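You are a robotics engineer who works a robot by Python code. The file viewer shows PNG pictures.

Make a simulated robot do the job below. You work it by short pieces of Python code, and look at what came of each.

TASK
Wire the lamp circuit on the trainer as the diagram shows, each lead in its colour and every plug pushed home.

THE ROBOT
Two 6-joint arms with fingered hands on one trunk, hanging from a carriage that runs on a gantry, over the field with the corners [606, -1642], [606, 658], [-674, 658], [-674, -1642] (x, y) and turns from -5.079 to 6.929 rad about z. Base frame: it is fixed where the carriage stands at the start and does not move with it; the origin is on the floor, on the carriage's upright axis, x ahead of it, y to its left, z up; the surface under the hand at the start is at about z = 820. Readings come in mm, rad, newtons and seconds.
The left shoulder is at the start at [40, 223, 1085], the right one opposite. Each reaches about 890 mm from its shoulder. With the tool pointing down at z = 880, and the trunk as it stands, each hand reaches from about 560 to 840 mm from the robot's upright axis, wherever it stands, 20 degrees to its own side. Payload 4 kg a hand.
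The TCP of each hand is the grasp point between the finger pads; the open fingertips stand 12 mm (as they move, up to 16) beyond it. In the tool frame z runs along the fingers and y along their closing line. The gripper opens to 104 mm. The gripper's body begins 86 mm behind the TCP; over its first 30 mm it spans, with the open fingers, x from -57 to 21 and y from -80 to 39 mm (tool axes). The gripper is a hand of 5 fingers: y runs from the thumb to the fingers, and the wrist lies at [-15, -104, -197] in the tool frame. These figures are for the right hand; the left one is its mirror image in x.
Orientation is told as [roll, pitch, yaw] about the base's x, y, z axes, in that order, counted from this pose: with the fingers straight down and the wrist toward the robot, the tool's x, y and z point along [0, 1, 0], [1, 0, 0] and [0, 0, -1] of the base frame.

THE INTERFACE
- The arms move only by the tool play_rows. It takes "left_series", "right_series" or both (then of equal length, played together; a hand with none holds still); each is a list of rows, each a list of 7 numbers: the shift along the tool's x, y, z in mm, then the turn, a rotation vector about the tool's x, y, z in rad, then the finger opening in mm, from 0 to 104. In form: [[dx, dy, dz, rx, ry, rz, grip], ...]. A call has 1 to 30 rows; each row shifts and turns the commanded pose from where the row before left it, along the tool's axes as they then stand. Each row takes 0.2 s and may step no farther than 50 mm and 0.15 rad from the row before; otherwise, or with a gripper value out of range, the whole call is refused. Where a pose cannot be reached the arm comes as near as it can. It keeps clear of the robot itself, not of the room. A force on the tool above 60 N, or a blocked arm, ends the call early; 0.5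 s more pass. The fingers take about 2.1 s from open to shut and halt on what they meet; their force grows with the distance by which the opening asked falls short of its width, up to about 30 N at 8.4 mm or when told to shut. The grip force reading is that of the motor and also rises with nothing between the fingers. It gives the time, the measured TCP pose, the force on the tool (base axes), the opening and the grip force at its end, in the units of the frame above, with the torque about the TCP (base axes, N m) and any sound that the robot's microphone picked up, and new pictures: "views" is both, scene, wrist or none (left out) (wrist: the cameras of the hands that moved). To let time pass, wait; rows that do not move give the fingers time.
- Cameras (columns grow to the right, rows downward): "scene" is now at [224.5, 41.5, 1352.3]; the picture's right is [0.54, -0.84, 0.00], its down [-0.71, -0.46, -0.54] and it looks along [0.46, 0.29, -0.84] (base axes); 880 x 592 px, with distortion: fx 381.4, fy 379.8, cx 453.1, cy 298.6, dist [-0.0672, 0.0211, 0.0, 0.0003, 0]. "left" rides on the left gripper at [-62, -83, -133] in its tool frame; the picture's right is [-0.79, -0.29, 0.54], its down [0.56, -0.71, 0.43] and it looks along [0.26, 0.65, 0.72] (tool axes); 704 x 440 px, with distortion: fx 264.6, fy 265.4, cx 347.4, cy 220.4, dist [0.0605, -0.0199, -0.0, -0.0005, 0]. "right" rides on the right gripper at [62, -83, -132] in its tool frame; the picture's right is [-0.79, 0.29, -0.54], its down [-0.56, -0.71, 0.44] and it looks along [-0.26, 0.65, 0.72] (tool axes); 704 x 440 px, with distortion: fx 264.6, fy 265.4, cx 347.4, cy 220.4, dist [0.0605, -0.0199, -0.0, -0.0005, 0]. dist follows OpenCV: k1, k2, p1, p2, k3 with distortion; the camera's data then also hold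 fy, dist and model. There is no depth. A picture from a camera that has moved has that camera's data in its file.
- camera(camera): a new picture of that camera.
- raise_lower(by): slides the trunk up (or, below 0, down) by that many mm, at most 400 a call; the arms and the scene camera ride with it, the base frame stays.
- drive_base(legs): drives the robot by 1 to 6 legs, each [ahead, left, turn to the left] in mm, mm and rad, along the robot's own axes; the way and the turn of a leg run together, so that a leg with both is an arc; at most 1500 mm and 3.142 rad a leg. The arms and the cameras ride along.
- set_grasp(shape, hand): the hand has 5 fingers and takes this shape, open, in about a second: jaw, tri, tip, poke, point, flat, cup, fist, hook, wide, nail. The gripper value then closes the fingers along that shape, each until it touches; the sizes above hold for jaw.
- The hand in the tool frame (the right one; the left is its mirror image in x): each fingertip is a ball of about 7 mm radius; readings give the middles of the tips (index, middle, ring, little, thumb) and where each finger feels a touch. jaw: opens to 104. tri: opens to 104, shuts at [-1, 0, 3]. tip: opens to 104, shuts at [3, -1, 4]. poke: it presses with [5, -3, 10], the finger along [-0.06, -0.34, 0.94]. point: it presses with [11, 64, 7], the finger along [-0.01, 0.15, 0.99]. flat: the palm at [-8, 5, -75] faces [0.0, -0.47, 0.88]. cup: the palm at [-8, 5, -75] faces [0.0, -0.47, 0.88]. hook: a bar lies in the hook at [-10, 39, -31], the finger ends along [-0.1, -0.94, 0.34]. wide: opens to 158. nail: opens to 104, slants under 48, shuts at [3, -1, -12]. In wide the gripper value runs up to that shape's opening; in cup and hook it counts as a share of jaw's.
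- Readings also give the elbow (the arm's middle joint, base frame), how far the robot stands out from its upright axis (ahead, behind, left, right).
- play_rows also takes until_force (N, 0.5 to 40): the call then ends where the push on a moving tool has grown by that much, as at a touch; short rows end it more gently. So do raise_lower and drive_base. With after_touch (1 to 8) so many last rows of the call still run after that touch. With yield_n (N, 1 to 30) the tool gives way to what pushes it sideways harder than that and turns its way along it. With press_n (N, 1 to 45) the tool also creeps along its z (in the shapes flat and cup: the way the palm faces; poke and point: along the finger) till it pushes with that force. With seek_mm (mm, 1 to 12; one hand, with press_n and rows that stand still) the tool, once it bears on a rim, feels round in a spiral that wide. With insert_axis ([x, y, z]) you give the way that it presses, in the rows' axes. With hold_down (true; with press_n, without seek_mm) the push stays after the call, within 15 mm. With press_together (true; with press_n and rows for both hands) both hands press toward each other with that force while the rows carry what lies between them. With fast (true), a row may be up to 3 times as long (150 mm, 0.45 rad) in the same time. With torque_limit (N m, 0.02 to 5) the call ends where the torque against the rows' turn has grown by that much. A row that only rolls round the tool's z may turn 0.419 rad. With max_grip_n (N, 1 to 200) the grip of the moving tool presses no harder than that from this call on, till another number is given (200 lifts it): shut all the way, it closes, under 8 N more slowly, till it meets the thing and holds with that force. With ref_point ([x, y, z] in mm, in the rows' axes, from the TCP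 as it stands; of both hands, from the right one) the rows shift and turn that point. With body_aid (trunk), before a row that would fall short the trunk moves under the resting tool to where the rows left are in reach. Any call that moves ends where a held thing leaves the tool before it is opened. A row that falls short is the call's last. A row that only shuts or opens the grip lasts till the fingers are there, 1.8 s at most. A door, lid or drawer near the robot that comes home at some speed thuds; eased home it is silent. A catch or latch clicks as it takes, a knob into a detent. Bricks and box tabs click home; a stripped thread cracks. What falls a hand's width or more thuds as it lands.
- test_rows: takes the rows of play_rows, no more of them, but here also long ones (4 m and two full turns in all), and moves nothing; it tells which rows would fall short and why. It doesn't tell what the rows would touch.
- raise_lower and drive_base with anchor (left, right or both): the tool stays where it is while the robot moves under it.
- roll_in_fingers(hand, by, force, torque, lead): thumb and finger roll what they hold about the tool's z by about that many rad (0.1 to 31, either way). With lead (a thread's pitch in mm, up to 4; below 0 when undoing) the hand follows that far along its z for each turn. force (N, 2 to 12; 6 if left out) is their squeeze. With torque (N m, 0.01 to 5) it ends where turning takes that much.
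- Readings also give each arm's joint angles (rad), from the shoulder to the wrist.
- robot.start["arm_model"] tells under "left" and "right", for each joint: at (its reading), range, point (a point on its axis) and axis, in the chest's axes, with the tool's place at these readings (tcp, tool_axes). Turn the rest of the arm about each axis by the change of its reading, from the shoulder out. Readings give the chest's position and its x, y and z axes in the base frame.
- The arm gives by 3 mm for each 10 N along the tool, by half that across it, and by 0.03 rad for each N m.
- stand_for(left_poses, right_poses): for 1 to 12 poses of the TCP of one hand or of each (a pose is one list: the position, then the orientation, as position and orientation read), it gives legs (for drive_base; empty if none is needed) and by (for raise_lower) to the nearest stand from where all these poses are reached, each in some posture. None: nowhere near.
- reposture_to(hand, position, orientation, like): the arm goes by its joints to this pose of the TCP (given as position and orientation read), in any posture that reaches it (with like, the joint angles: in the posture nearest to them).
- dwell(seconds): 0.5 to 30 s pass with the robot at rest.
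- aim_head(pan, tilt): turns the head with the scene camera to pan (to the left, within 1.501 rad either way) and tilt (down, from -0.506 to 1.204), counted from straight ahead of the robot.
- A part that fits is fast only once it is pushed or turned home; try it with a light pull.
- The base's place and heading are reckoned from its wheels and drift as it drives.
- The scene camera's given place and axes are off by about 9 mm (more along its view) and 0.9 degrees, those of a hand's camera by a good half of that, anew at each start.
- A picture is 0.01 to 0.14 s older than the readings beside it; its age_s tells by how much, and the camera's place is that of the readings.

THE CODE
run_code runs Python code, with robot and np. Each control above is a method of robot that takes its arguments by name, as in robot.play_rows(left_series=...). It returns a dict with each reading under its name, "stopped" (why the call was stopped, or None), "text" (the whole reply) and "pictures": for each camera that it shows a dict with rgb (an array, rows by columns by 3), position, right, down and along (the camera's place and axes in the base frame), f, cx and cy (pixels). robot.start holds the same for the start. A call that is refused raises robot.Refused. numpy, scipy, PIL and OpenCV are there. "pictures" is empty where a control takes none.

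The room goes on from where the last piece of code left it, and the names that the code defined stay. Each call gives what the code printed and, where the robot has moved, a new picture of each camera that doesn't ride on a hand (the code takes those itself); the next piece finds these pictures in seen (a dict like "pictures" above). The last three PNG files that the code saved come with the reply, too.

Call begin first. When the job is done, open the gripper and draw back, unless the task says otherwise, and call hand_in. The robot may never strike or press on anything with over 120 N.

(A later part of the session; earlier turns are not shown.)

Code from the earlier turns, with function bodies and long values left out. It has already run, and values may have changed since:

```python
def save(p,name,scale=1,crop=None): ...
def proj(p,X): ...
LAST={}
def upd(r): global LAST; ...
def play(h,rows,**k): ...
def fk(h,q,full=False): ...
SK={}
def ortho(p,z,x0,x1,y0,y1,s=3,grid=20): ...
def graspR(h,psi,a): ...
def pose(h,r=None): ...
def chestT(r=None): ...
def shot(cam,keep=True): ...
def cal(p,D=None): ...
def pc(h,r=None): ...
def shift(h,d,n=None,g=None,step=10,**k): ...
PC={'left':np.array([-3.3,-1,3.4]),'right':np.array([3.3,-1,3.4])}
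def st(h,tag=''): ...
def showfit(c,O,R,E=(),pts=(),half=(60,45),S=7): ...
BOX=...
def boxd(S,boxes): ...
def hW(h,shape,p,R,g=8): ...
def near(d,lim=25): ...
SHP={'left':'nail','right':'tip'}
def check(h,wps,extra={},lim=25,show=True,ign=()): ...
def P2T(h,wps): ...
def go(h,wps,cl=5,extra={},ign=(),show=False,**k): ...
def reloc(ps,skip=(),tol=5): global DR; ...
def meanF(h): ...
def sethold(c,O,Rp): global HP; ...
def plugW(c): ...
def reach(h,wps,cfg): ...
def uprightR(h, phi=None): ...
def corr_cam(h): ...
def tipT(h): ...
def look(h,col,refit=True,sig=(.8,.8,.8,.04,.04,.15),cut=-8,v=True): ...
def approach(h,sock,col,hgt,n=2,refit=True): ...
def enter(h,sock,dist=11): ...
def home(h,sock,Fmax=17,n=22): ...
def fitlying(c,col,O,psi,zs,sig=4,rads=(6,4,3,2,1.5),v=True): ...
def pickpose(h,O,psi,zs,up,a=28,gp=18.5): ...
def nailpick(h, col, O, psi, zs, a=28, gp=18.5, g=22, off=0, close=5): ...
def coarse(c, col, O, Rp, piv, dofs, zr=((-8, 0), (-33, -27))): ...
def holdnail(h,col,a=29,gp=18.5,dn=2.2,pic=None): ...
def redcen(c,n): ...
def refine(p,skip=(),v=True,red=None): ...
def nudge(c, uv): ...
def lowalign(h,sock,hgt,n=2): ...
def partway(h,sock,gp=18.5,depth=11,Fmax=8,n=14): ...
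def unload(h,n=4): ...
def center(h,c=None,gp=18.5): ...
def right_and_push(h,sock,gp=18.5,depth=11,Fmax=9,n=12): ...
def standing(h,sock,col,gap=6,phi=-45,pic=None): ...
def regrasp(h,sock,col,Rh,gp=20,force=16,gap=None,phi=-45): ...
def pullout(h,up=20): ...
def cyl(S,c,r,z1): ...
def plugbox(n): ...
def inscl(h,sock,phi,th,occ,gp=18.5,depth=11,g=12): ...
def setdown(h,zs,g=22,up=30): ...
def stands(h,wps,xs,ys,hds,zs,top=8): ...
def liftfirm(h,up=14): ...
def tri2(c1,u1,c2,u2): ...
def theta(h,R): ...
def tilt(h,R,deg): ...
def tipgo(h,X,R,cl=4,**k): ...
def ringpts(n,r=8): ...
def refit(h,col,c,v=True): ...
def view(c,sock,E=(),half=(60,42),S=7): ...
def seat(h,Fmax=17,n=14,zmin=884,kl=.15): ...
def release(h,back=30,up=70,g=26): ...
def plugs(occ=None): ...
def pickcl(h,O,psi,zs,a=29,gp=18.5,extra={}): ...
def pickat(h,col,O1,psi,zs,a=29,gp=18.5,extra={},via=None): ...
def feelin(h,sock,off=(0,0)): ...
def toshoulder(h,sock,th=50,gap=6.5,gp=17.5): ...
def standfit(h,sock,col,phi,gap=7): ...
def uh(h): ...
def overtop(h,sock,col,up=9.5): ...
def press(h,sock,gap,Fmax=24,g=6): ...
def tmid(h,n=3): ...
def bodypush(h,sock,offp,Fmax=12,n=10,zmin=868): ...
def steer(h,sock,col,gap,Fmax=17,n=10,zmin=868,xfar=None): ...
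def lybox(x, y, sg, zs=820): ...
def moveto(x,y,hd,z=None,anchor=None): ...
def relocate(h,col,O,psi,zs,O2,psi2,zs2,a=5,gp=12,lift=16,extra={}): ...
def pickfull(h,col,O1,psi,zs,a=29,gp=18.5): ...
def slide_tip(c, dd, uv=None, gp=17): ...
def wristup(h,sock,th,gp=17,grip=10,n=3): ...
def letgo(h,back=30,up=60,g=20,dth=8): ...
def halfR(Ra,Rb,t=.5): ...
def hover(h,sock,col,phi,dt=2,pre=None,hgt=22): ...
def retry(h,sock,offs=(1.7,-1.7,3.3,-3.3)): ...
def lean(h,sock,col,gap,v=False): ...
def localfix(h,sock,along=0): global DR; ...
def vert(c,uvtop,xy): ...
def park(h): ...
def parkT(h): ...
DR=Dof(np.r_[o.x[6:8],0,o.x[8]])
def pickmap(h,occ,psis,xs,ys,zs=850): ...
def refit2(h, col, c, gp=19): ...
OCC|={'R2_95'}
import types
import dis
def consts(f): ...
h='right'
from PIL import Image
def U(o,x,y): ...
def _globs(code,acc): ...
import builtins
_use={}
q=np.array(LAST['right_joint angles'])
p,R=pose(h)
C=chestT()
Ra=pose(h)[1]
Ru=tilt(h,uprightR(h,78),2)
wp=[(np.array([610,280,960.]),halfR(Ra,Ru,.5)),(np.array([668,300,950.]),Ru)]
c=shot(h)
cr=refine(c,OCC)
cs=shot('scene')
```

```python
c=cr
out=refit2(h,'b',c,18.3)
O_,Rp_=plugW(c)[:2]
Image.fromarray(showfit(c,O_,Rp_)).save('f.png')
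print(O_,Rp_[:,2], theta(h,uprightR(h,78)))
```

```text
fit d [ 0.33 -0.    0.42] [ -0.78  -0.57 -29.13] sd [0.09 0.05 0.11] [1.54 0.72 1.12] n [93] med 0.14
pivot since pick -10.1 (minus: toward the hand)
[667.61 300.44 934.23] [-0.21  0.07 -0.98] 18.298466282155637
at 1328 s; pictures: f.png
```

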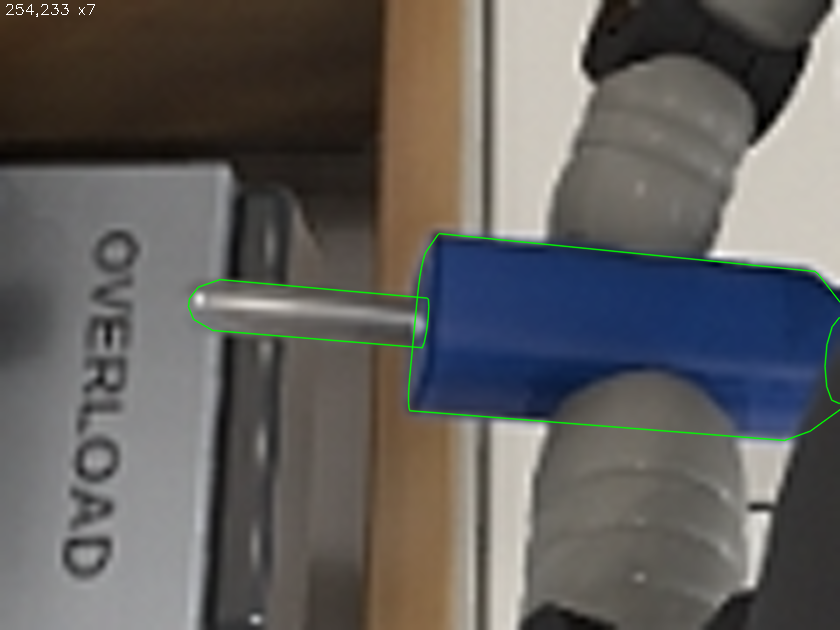

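```python
for ph in (70,74,78):
    print(ph,[inscl(h,'R1_96',ph,th,OCC,18.5,d,10) for th,d in ((28,5),(30,8),(36,18))])
r_=hover(h,'R1_96','b',74,dt=11,pre=None,hgt=22)
```

```text
70 [{'board': 7, 'lever': 10, 'brk2': 11}, {'board': 9, 'lever': 10, 'brk2': 11}, {'brk2': 10, 'board': 10, 'lever': 12, 'brk': 16}]
74 [{'board': 6, 'lever': 11, 'brk2': 14}, {'board': 8, 'lever': 11, 'brk2': 13}, {'board': 10, 'brk2': 12, 'lever': 13, 'brk': 17}]
78 [{'board': 4, 'lever': 13, 'brk2': 17}, {'board': 6, 'lever': 13, 'brk2': 16}, {'board': 10, 'lever': 15, 'brk2': 15}]
ok  m0.73 e0.000 sv0.24 [ 0.7  0.3  1.1  1.  -0.6 -1.7] {'board': 20}
right 3 sockets; shift [ 0.07 -0.13  1.15] [-0.1  1.   0.9] err 0.07
tip-socket [ 1.16 -0.53 23.17] axis [-0.18  0.05 -0.98] theta 28.9 tip px [[280.51 275.73]] face px [[314.16 278.62]]
at 1330 s; pictures: scene, a.png, b.png
```

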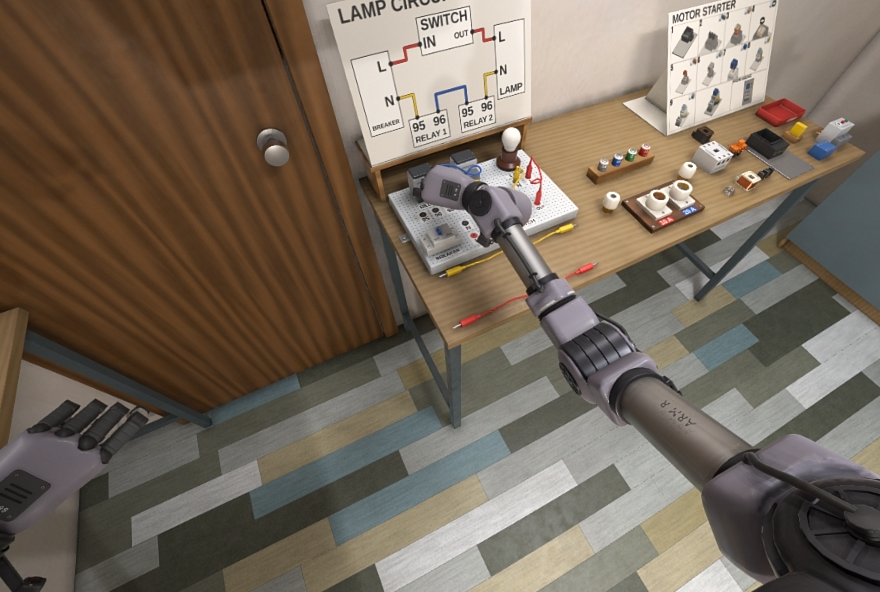

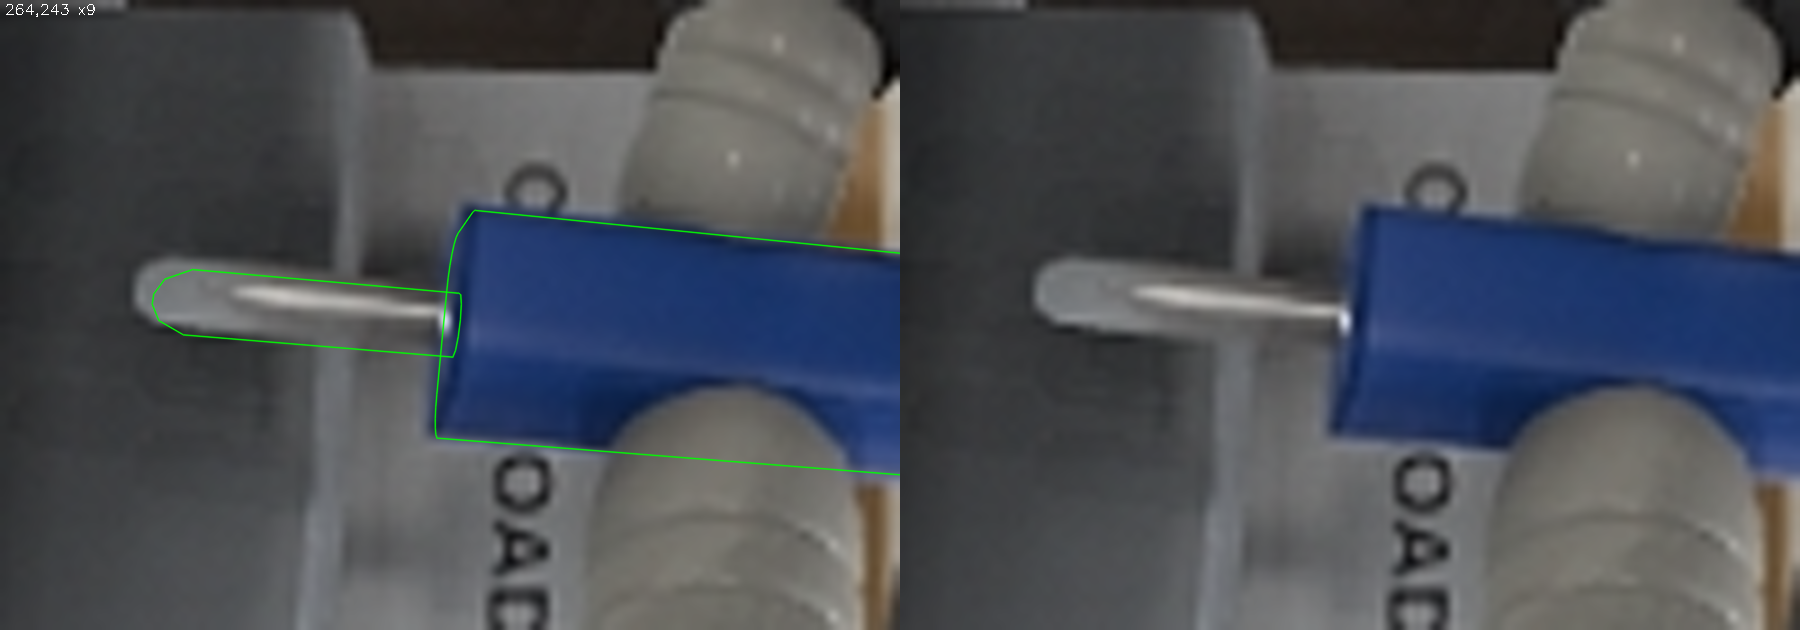

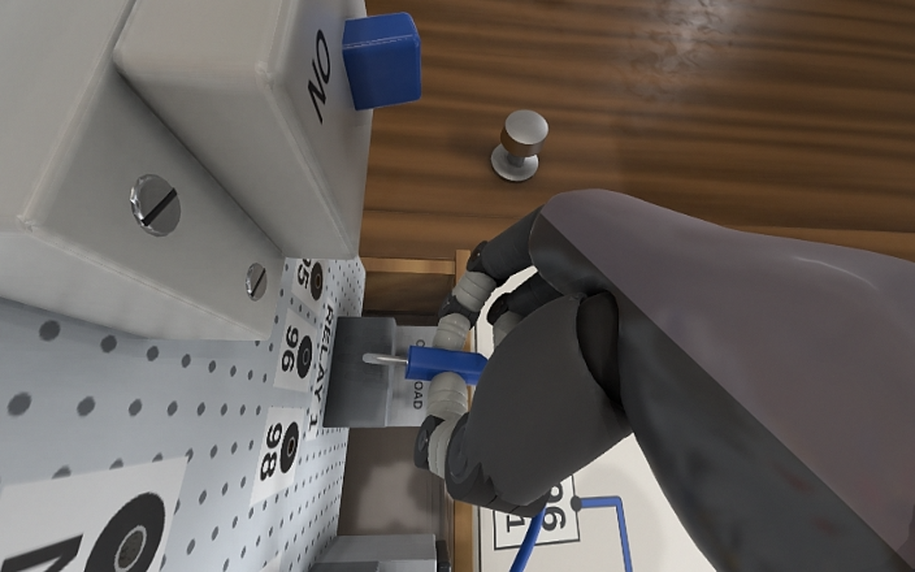

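```python
c=refine(shot(h),OCC)
out=refit2(h,'b',c,18.3)
O_,Rp_=plugW(c)[:2]
tip=O_+18*Rp_[:,2]
print(O_,Rp_[:,2],tip-SK['R1_96'], theta(h,uprightR(h,74)),proj(c,tip))
Image.fromarray(showfit(c,O_,Rp_)).save('f.png')
```

```text
right 3 sockets; shift [ 0.07 -0.13  1.15] [-0.2  1.   1. ] err 0.08
fit d [ 0.05 -0.    0.46] [-1.34  0.89  4.97] sd [0.07 0.05 0.15] [2.21 0.44 1.36] n [95] med 0.13
pivot since pick -9.0 (minus: toward the hand)
[685.98 307.18 890.45] [-0.16  0.06 -0.99] [ 1.91  0.08 22.41] 19.49237551511738 [[279.38 274.77]]
at 1330 s; pictures: f.png
```

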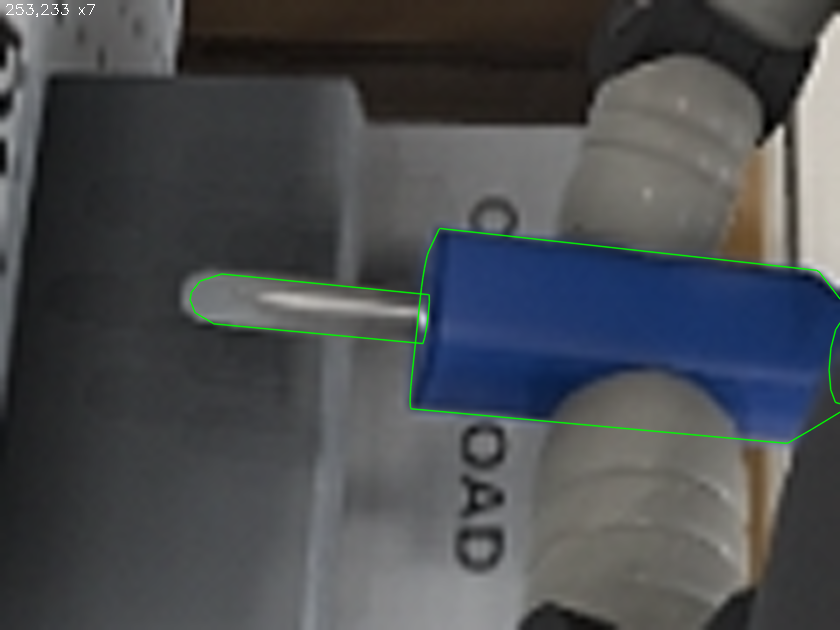

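```python
dz=feelin(h,'R1_96'); print(dz)
```

```text
tip-socket [ 1.94  0.06 22.61]
tip-socket [-0.94  0.89 12.51]
tip-socket [-0.94  0.88 12.51]
tip-socket [0.81 0.61 5.17]
tip-socket [-0.    0.73  4.39]
tip-socket [ 0.96 -0.79  4.15]
 pc [685.82 305.37 881.28] F [0.7 2.8 0.4] g 5.3 17.4 tips [[688.2, 313.7, 881.8], [682.7, 293.5, 881.5]] touch [(0, [687.2, 310.3, 880.2]), (4, [684.2, 298.2, 881.3])] stopped in row 12 (right hand): the force on the tool changed by as much as was asked; the commanded pose now lies on the row's line, as far along as the tool got 
after: tip-socket [ 0.38 -1.72 -4.49]
-4.488695133937881
at 1338 s; pictures: scene, a.png
```

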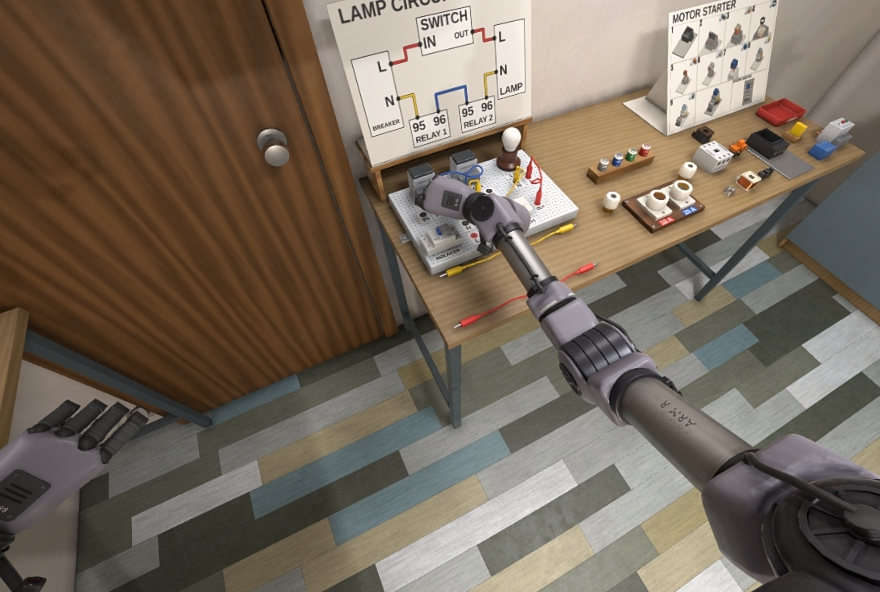

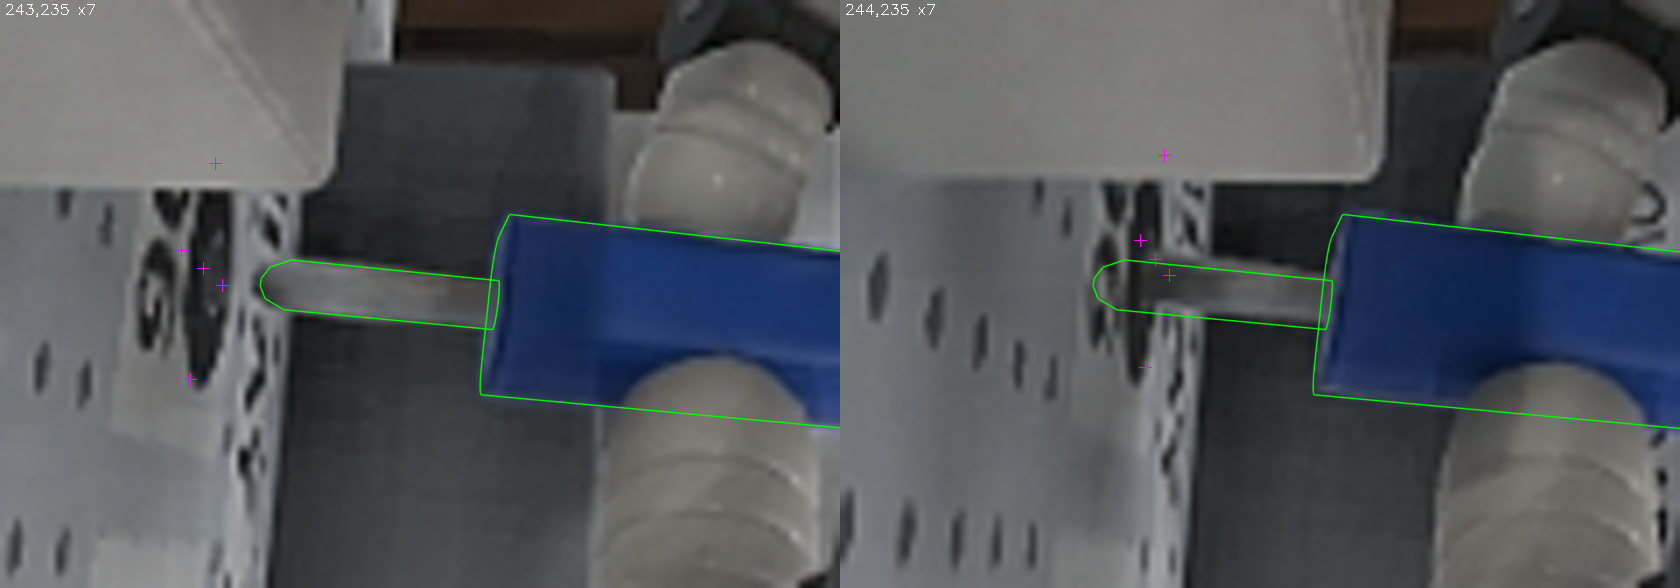

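```python
shift(h,[0.3,1.2,0],step=1); print(meanF(h))
localfix(h,'R1_96',0)
wristup(h,'R1_96',36,18.3,grip=14)
e,gap,inf=lean(h,'R1_96','b',12)
print(e,gap); st(h)
c=shot(h); save(c,'r.png',scale=1.6)
print(type(inf), len(inf) if hasattr(inf,'__len__') else '')
```

```text
[ 0.97  1.71 -0.72]
local fix [0. 0. 0.]
   [-0.1 -1.1 31.5] th 32 [ 1.2 -0.4 -0.4] 5.7 
   [ 0.8  0.3 32.2] th 34 [ 1.  -0.3  0.1] 5.7 
   [-0.8  0.7 28.8] th 36 [1.4 0.5 3.1] 4.6 
3.097393321528053 11.641695740965588
 pc [679.43 310.71 877.34] F [1.32 0.51 2.47] g 2.6 29.8 tips [[682.6, 319.3, 875.8], [678.1, 299.1, 880.0]] touch [(0, [684.2, 314.5, 875.2]), (4, [680.2, 302.8, 878.1])]  
<class 'tuple'> 4
at 1346 s; pictures: scene, r.png
```

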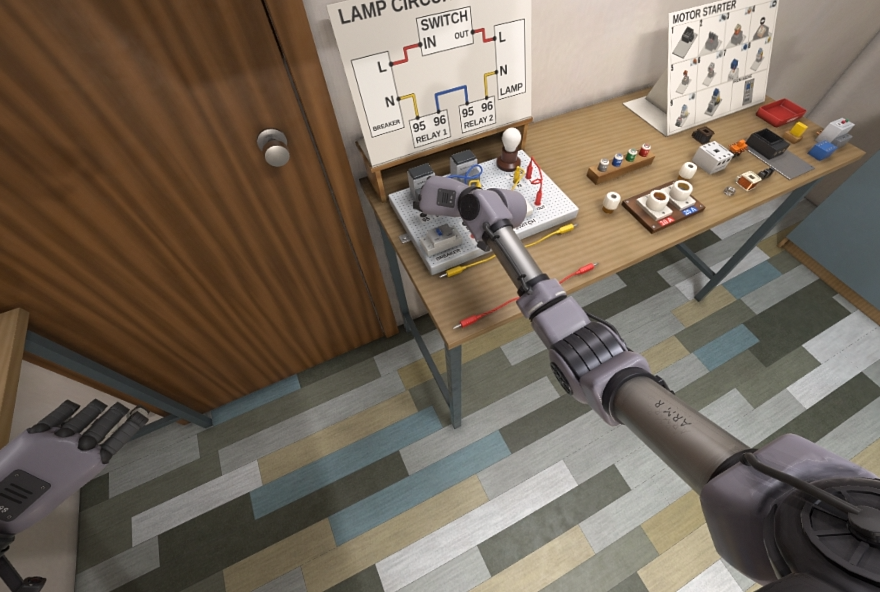

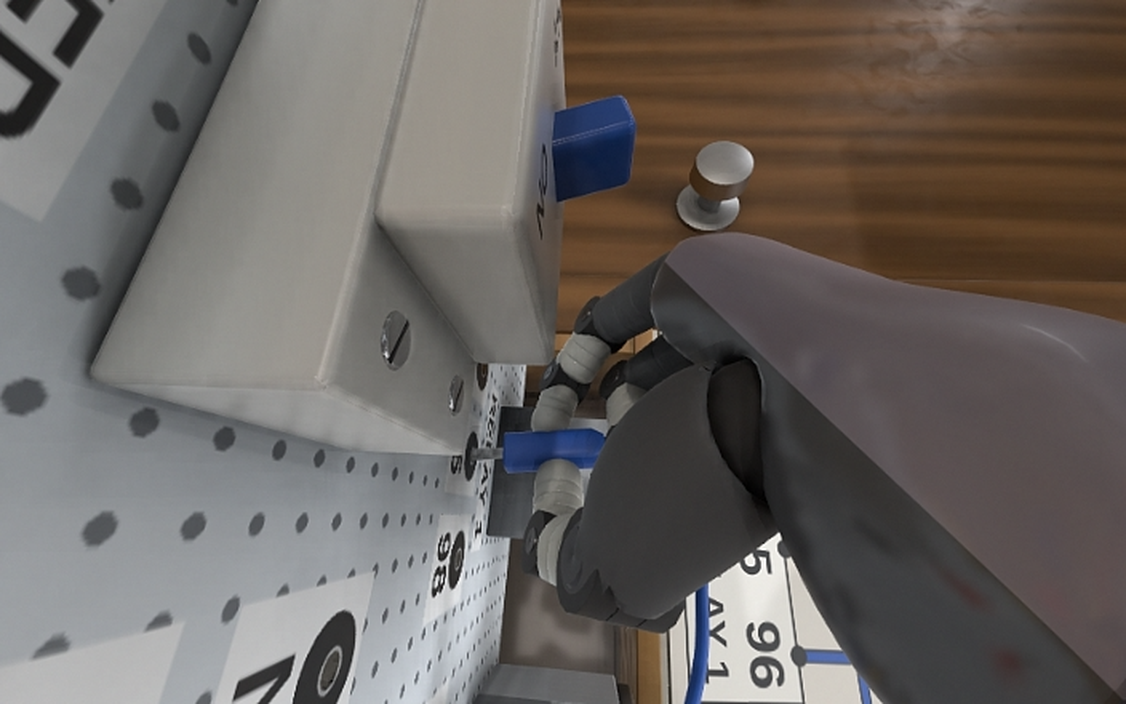

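```python
out=steer(h,'R1_96','b',gap,Fmax=15,n=16,zmin=861)
st(h)
```

```text
lean 4.0 gap 11.5 -> [-1.3  2.3 26.8] Fu 3.9 Ffar 1.9 Fz 1.9 2.7 30.0 
  lean 3.3 gap 11.8 -> [-1.4  1.4 27.7] Fu 5.0 Ffar 1.9 Fz 3.6 2.7 30.6 
  lean 3.0 gap 11.8 -> [-0.6  0.9 28.1] Fu 6.0 Ffar 1.6 Fz 2.9 2.7 30.2 
  lean 1.6 gap 12.0 -> [-1.  -0.  28.3] Fu 5.9 Ffar 1.7 Fz 3.0 2.3 29.5 
  lean -0.3 gap 12.1 -> [-0.3  0.2 28.2] Fu 5.6 Ffar 1.0 Fz 4.1 2.6 30.3 
  lean 0.3 gap 11.4 -> [-0.7 -2.3 23.7] Fu 6.0 Ffar 1.0 Fz 3.1 2.6 30.2 
  lean 0.0 gap 9.3 -> [ 0.2 -1.5 23.6] Fu 5.8 Ffar 1.2 Fz 2.8 2.6 30.2 
  lean -0.3 gap 8.1 -> [ 1.1 -0.8 22.2] Fu 5.5 Ffar -1.3 Fz 4.8 2.8 30.2 
  lean -0.3 gap 7.3 -> [ 1.2 -0.5 22. ] Fu 4.6 Ffar -1.0 Fz 6.8 2.8 30.0 
  lean 0.0 gap 7.3 -> [ 1.  -0.6 21.9] Fu 6.0 Ffar 0.5 Fz 7.9 2.8 30.0 
  lean 0.3 gap 7.1 -> [ 0.  -0.6 20.6] Fu 5.4 Ffar -2.0 Fz 11.0 3.4 29.8 
  lean 0.0 gap 7.0 -> [-0.1 -0.6 20.2] Fu 6.1 Ffar -0.8 Fz 11.6 3.4 30.0 
  lean 0.2 gap 6.8 -> [ 0.2 -2.2 18.7] Fu 6.3 Ffar 0.5 Fz 10.5 3.4 30.3 
  lean 0.3 gap 5.3 -> [ 0.4 -2.3 18.2] Fu 6.1 Ffar -1.6 Fz 12.8 3.5 29.9 
  lean 0.2 gap 5.8 -> [-0.9 -1.  13.9] Fu 7.6 Ffar 1.7 Fz 9.2 3.4 29.6 ['heard: snap']
end lean 0.3 gap 2.1
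 pc [680.35 307.19 864.2 ] F [3.72 6.79 9.24] g 3.4 29.6 tips [[682.8, 317.0, 863.5], [678.8, 297.7, 868.0]] touch [(0, [684.2, 312.4, 862.3]), (4, [680.8, 301.8, 866.9])]
at 1364 s; pictures: scene
```

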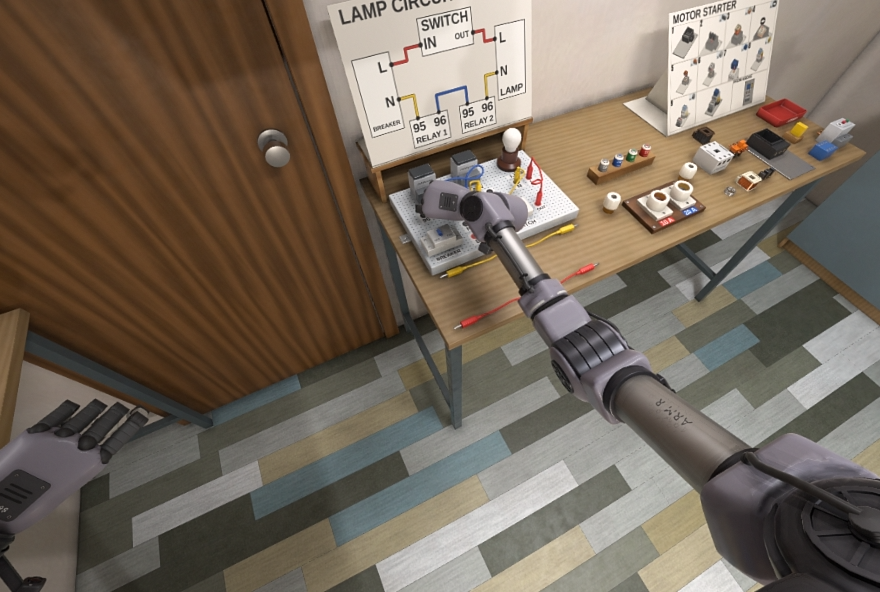

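```python
c=shot(h); save(c,'r.png',scale=7,crop=(260,240,400,330))
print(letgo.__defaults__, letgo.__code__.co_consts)
```

```text
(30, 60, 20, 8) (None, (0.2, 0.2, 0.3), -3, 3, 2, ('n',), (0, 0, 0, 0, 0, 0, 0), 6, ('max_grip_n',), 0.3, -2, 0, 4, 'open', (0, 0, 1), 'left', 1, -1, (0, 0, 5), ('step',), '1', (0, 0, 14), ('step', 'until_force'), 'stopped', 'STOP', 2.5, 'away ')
at 1364 s; pictures: r.png
```

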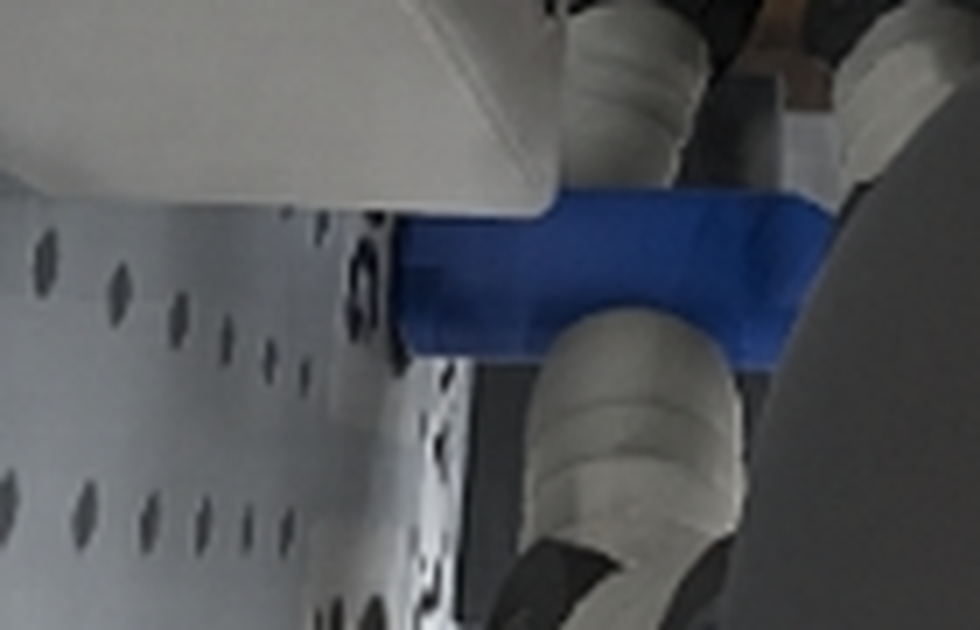

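```python
def clr(h,X,R,g=20,extra={}):
    return near(boxd(hW(h,SHP[h],np.array(X,float)-R@PC[h],R,g),{**BOX,**plugs(),**extra}))
Ra=pose(h)[1]; u_=uh(h); far=np.cross(u_,[0,0,1]); print(u_,far)
for b,up,dt in ((0,0,0),(0,5,8),(15,10,8),(30,14,8),(30,60,8),(20,14,8)):
    print(b,up,clr(h,pc(h)-far*b+[0,0,up],tilt(h,Ra,dt)))
```

```text
[0.28 0.96 0.  ] [ 0.96 -0.28  0.  ]
0 0 {'board': 4, 'brk2': 10, 'lever': 11, 'brk': 13, 'r1a': 22}
0 5 {'board': 10, 'brk2': 21, 'r1a': 22, 'lever': 24}
15 10 {'board': 15, 'brk2': 18, 'lever': 19, 'brk': 24}
30 14 {'brk2': 19, 'board': 19, 'lever': 20, 'brk': 22}
30 60 {}
20 14 {'board': 19, 'brk2': 21, 'lever': 21}
at 1364 s; pictures: none, as the robot has not moved
```

```python
letgo(h,back=28,up=70,g=20,dth=8)
OCC.add('R1_96')
upd(robot.dwell(seconds=.5))
c=shot(h); cs=shot('scene'); save(c,'r.png',scale=1.8); save(cs,'s.png',scale=4,crop=(380,130,600,290))
```

```text
open pc [679.26 306.49 866.61] F [-1.55 -0.53  1.14] g 20.0 0.1 tips [[684.2, 323.1, 867.5], [674.6, 291.3, 866.5]] touch [(1, [679.3, 306.3, 884.7])]  
1 pc [673.27 306.68 866.54] F [ 0.04 -0.11 -0.09] g 20.0 0.1 tips [[678.2, 323.2, 867.4], [668.6, 291.5, 866.4]] touch None  
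away [] pc [652.7  313.79 950.85] F [-0.6 -0.6 -0.2] g 20.0 0.0 tips [[657.7, 330.3, 951.6], [647.4, 297.1, 949.9]] touch None
at 1377 s; pictures: scene, r.png, s.png
```

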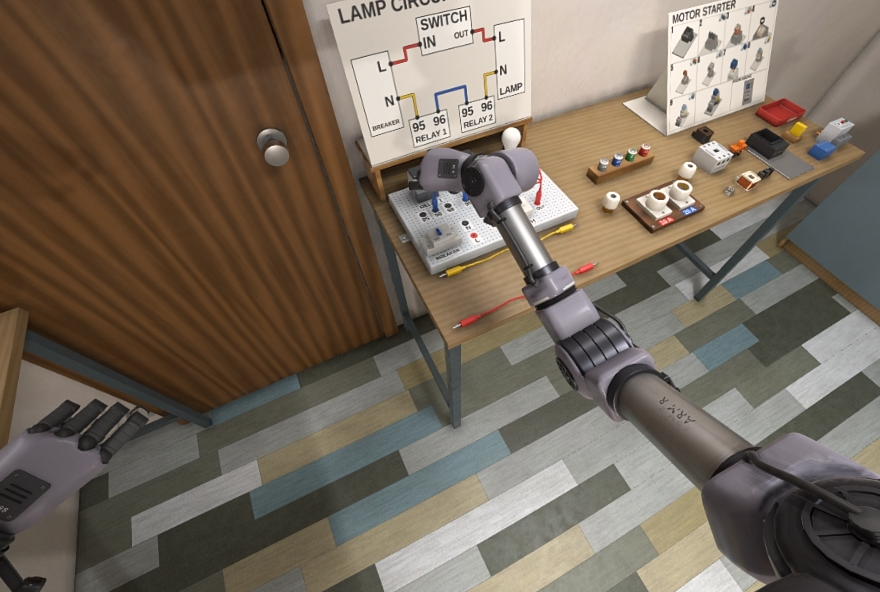

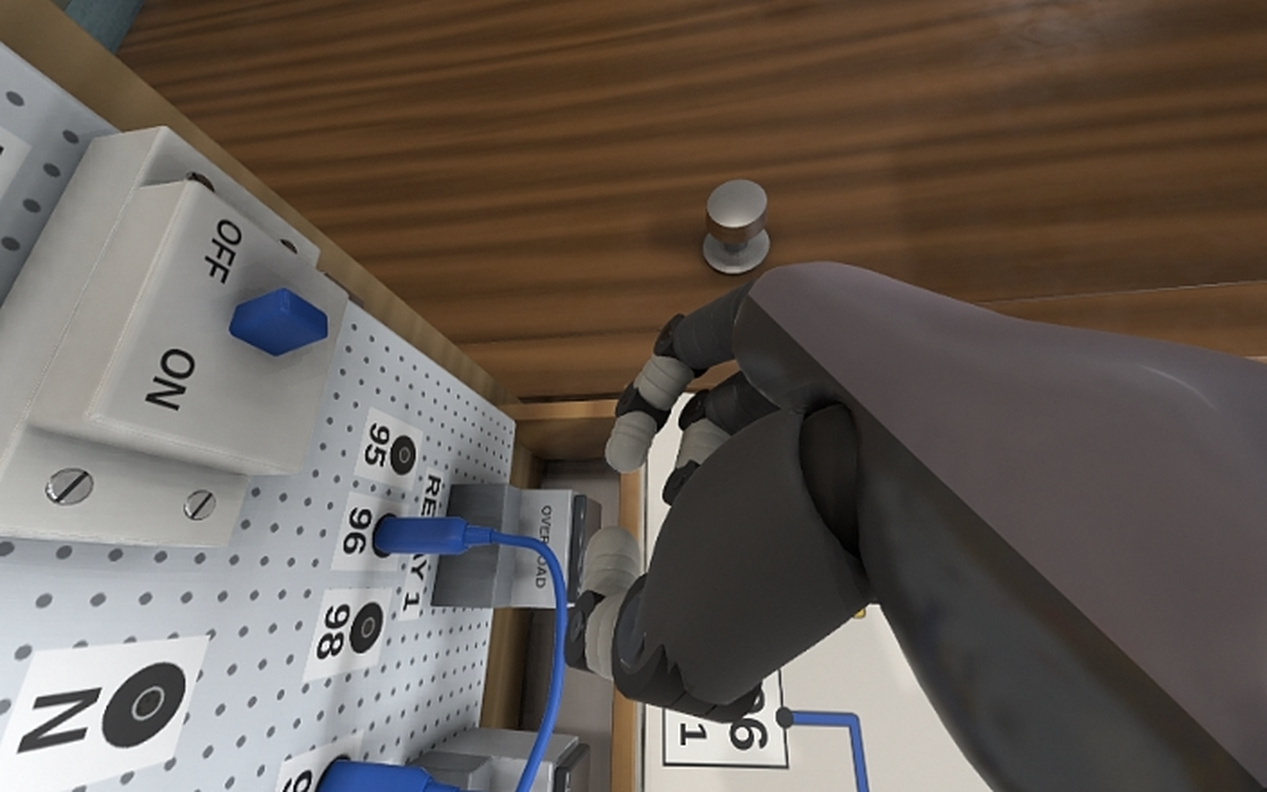

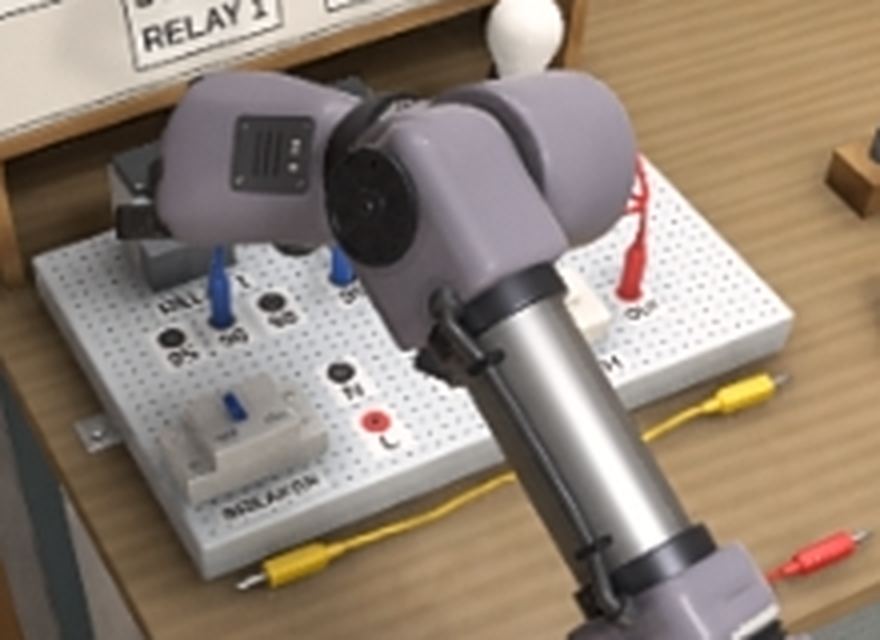

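```python
BOX['bluearch']=(670,740,200,320,850,935)
Ra=pose(h)[1]
X,R=pickpose(h,np.array([520,358.5,826.]),90,820,110,0,14)
wp=[(pc(h)+[-40,0,40],Ra),(np.array([540,335,1000.]),halfR(Ra,R,.7)),(X,R)]
go(h,P2T(h,wp),cl=5,extra=plugs(),step=25,astep=.1,show=True)
upd(robot.dwell(seconds=.5))
c=shot(h); cs=shot('scene'); reloc([cs,c],OCC)
c=cal(c)
save(c,'r.png',scale=1.8)
Image.fromarray(np.vstack([ortho(c,826,470,560,230,410,s=6,grid=10),ortho(c,850,500,590,230,410,s=6,grid=10)])).save('o.png')
```

```text
ok  m0.75 e0.000 sv0.45 [ 0.6  0.4  1.6  0.6 -1.1 -1.1] {}
ok  m0.49 e0.000 sv0.47 [ 0.6  0.1  1.8 -0.1 -1.5 -0.1] {}
ok  m0.42 e0.000 sv0.50 [ 0.6  0.1  1.7 -0.2 -1.6  0.3] {}
drift [ 0.81 -1.3 ] -0.0 [0, 2] res 0.2 0.12
Traceback (most recent call last):
  File "code224", line 7, in <module>
    c=shot(h); cs=shot('scene'); reloc([cs,c],OCC)
                                 ~~~~~^^^^^^^^^^^^
  File "code47", line 25, in reloc
    assert sum(len(b) for b in obs)>=3
           ^^^^^^^^^^^^^^^^^^^^^^^^^^^
AssertionError
at 1383 s; pictures: scene
```

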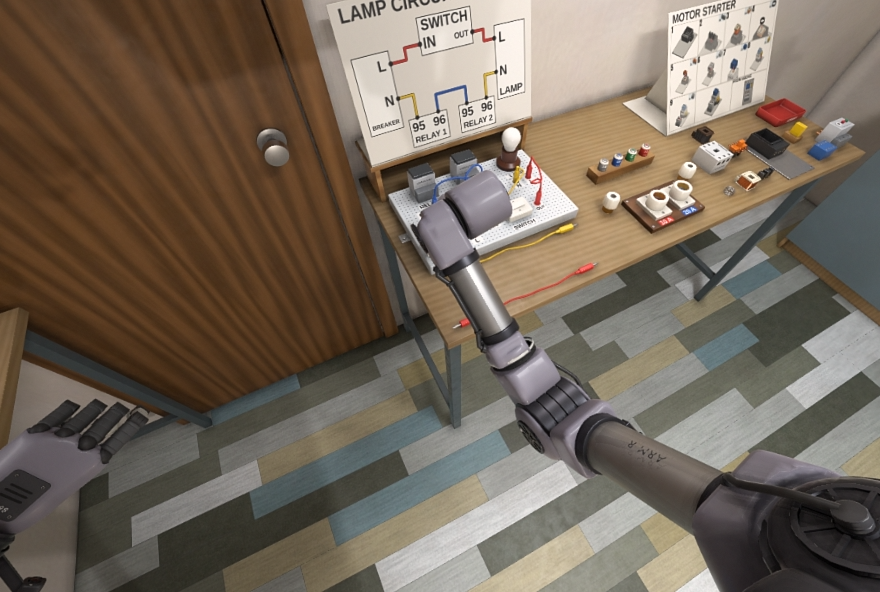

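```python
print(DR)
c=cal(shot(h))
save(c,'r.png',scale=1.8)
Image.fromarray(np.vstack([ortho(c,826,470,560,230,410,s=6,grid=10),ortho(c,850,500,590,230,410,s=6,grid=10)])).save('o.png')
print(fitlying(c,'y',np.array([520,358.5,826.]),90,820)[:2])
```

```text
[array([[ 1., -0.,  0.],
       [ 0.,  1.,  0.],
       [ 0.,  0.,  1.]]), array([ 1.29, -2.74,  0.  ])]
lying plug face [520.53 356.37 825.93] psi 88.1 74
(array([520.53, 356.37, 825.93]), np.float64(88.10873300996744))
at 1383 s; pictures: r.png, o.png
```

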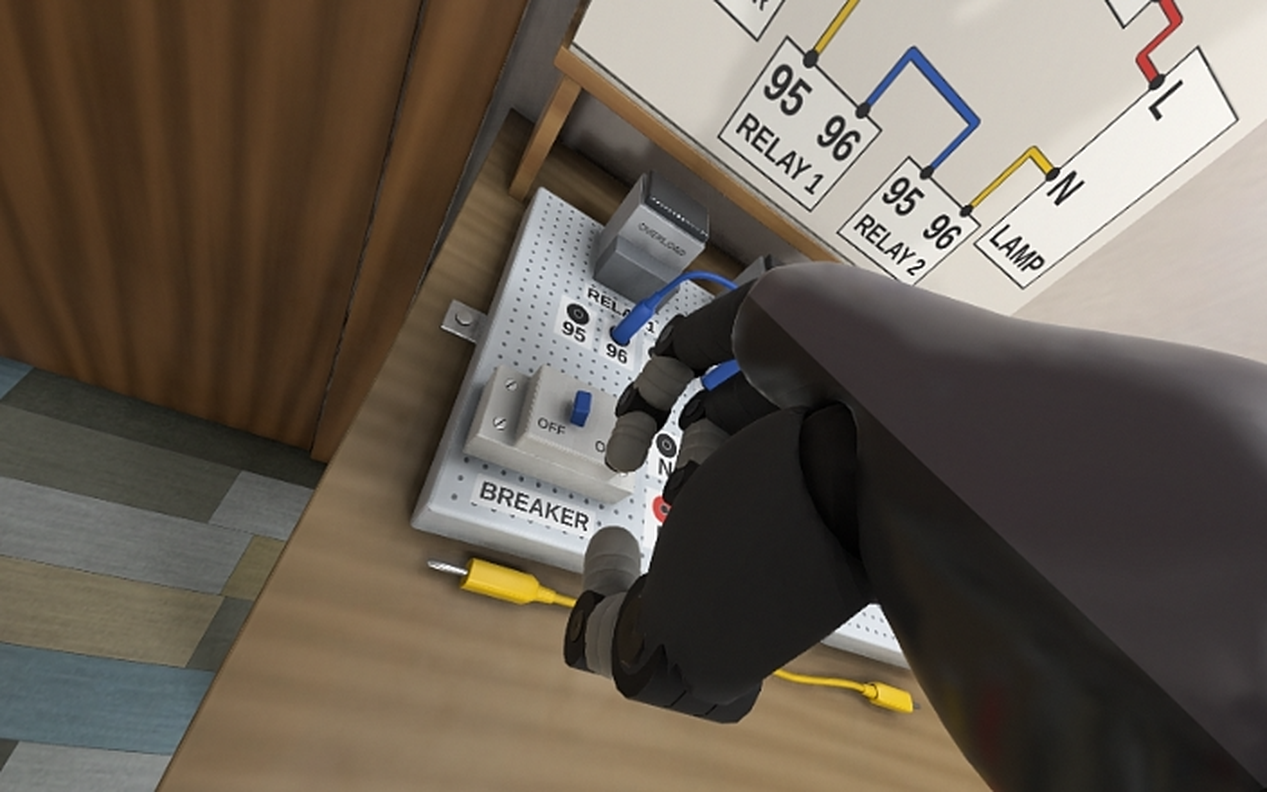

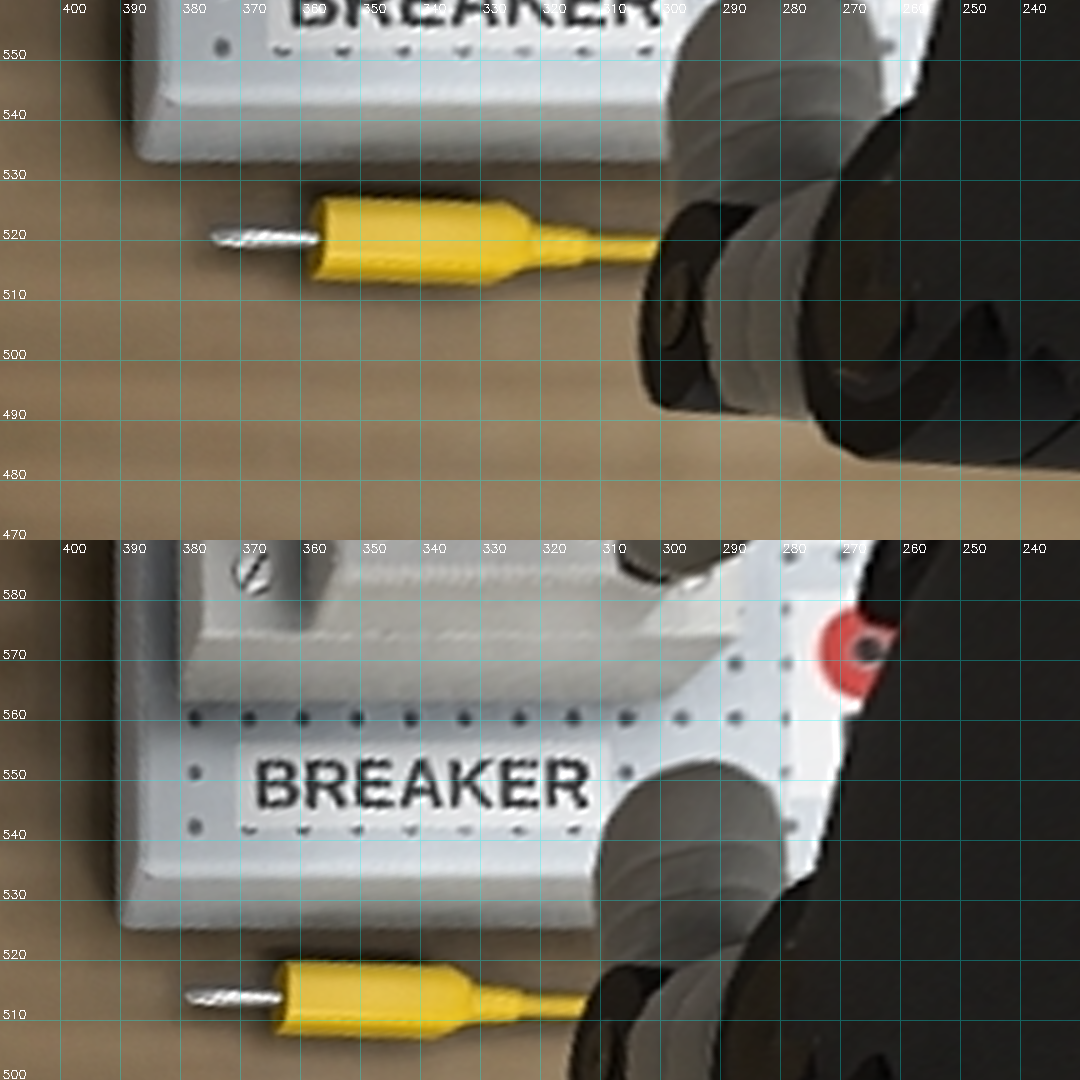

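```python
for ps in (180,165,150):
  for a in (-15,-25,-35):
    R=graspR(h,ps,a)
    X=np.array([523.5,342,839.5])
    print(ps,a,clr(h,X,R,0),reach(h,[(X,R),(X+[-60,-15,0],R),(X+[0,0,50],R)],(-144,555,11,1215)))
print(np.round(graspR(h,180,-25),2))
```

```text
180 -15 {'brk2': -6, 'board': 0, 'brk': 1, 'lever': 2, 'table': 12} (array([0.55, 0.57, 0.46]), array([0.45, 0.48, 0.47]))
180 -25 {'board': 0, 'brk2': 2, 'brk': 9, 'lever': 10, 'table': 12} (array([0.7 , 0.75, 0.62]), array([0.47, 0.44, 0.49]))
180 -35 {'board': 1, 'brk2': 11, 'table': 11, 'brk': 17, 'lever': 20} (array([0.82, 0.68, 0.79]), array([0.43, 0.39, 0.44]))
165 -15 {'board': -7, 'brk2': -6, 'brk': -1, 'lever': 2, 'table': 12} (array([0.66, 0.67, 0.56]), array([0.5 , 0.45, 0.5 ]))
165 -25 {'board': -5, 'brk2': 2, 'brk': 7, 'lever': 10, 'table': 12} (array([0.74, 0.66, 0.7 ]), array([0.47, 0.42, 0.47]))
165 -35 {'board': -5, 'brk2': 11, 'table': 11, 'brk': 14, 'lever': 19} (array([0.72, 0.61, 0.74]), array([0.44, 0.41, 0.45]))
150 -15 {'board': -12, 'brk2': -6, 'brk': -2, 'lever': 9, 'table': 12} (array([0.68, 0.68, 0.62]), array([0.5 , 0.45, 0.49]))
150 -25 {'board': -12, 'brk2': 3, 'brk': 6, 'table': 12, 'lever': 14} (array([0.64, 0.62, 0.66]), array([0.48, 0.44, 0.48]))
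150 -35 {'board': -11, 'brk2': 9, 'table': 11, 'brk': 13, 'lever': 21} (array([0.59, 0.59, 0.61]), array([0.46, 0.45, 0.47]))
[[-0.89  0.19  0.42]
 [ 0.22  0.97  0.03]
 [-0.4   0.13 -0.91]]
at 1383 s; pictures: none, as the robot has not moved
```

```python
play(h,[[0,0,0,0,0,0,1]]*2,max_grip_n=4); st(h)
Ra=pose(h)[1]; Rd=graspR(h,180,-38)
wp=[(np.array([500,335,935.]),halfR(Ra,Rd,.5)),(np.array([505,341,900.]),Rd),(np.array([521,341,855.]),Rd)]
go(h,P2T(h,wp),cl=2,extra=plugs(),step=15,astep=.1,show=True)
upd(robot.dwell(seconds=.5)); st(h)
c=cal(shot(h)); save(c,'r.png',scale=1.8)
```

```text
pc [520.6  344.3  937.37] F [ 0.29 -0.07  0.12] g 0.0 4.2 tips [[524.6, 345.6, 937.0], [513.9, 342.9, 937.9]] touch None  
ok  m0.46 e0.000 sv0.43 [ 0.3  0.3  1.9  0.3 -1.3 -0.3] {}
ok  m0.59 e0.000 sv0.41 [ 0.3  0.5  1.8  1.  -1.2 -1.2] {}
ok  m0.77 e0.000 sv0.41 [ 0.3  0.4  1.7  1.  -1.1 -1.4] {'board': 5, 'brk2': 23}
 pc [519.7  342.4  854.98] F [-0.1   0.   -0.05] g 0.0 3.9 tips [[518.9, 346.4, 853.9], [520.4, 335.7, 856.3]] touch None
at 1390 s; pictures: scene, r.png
```

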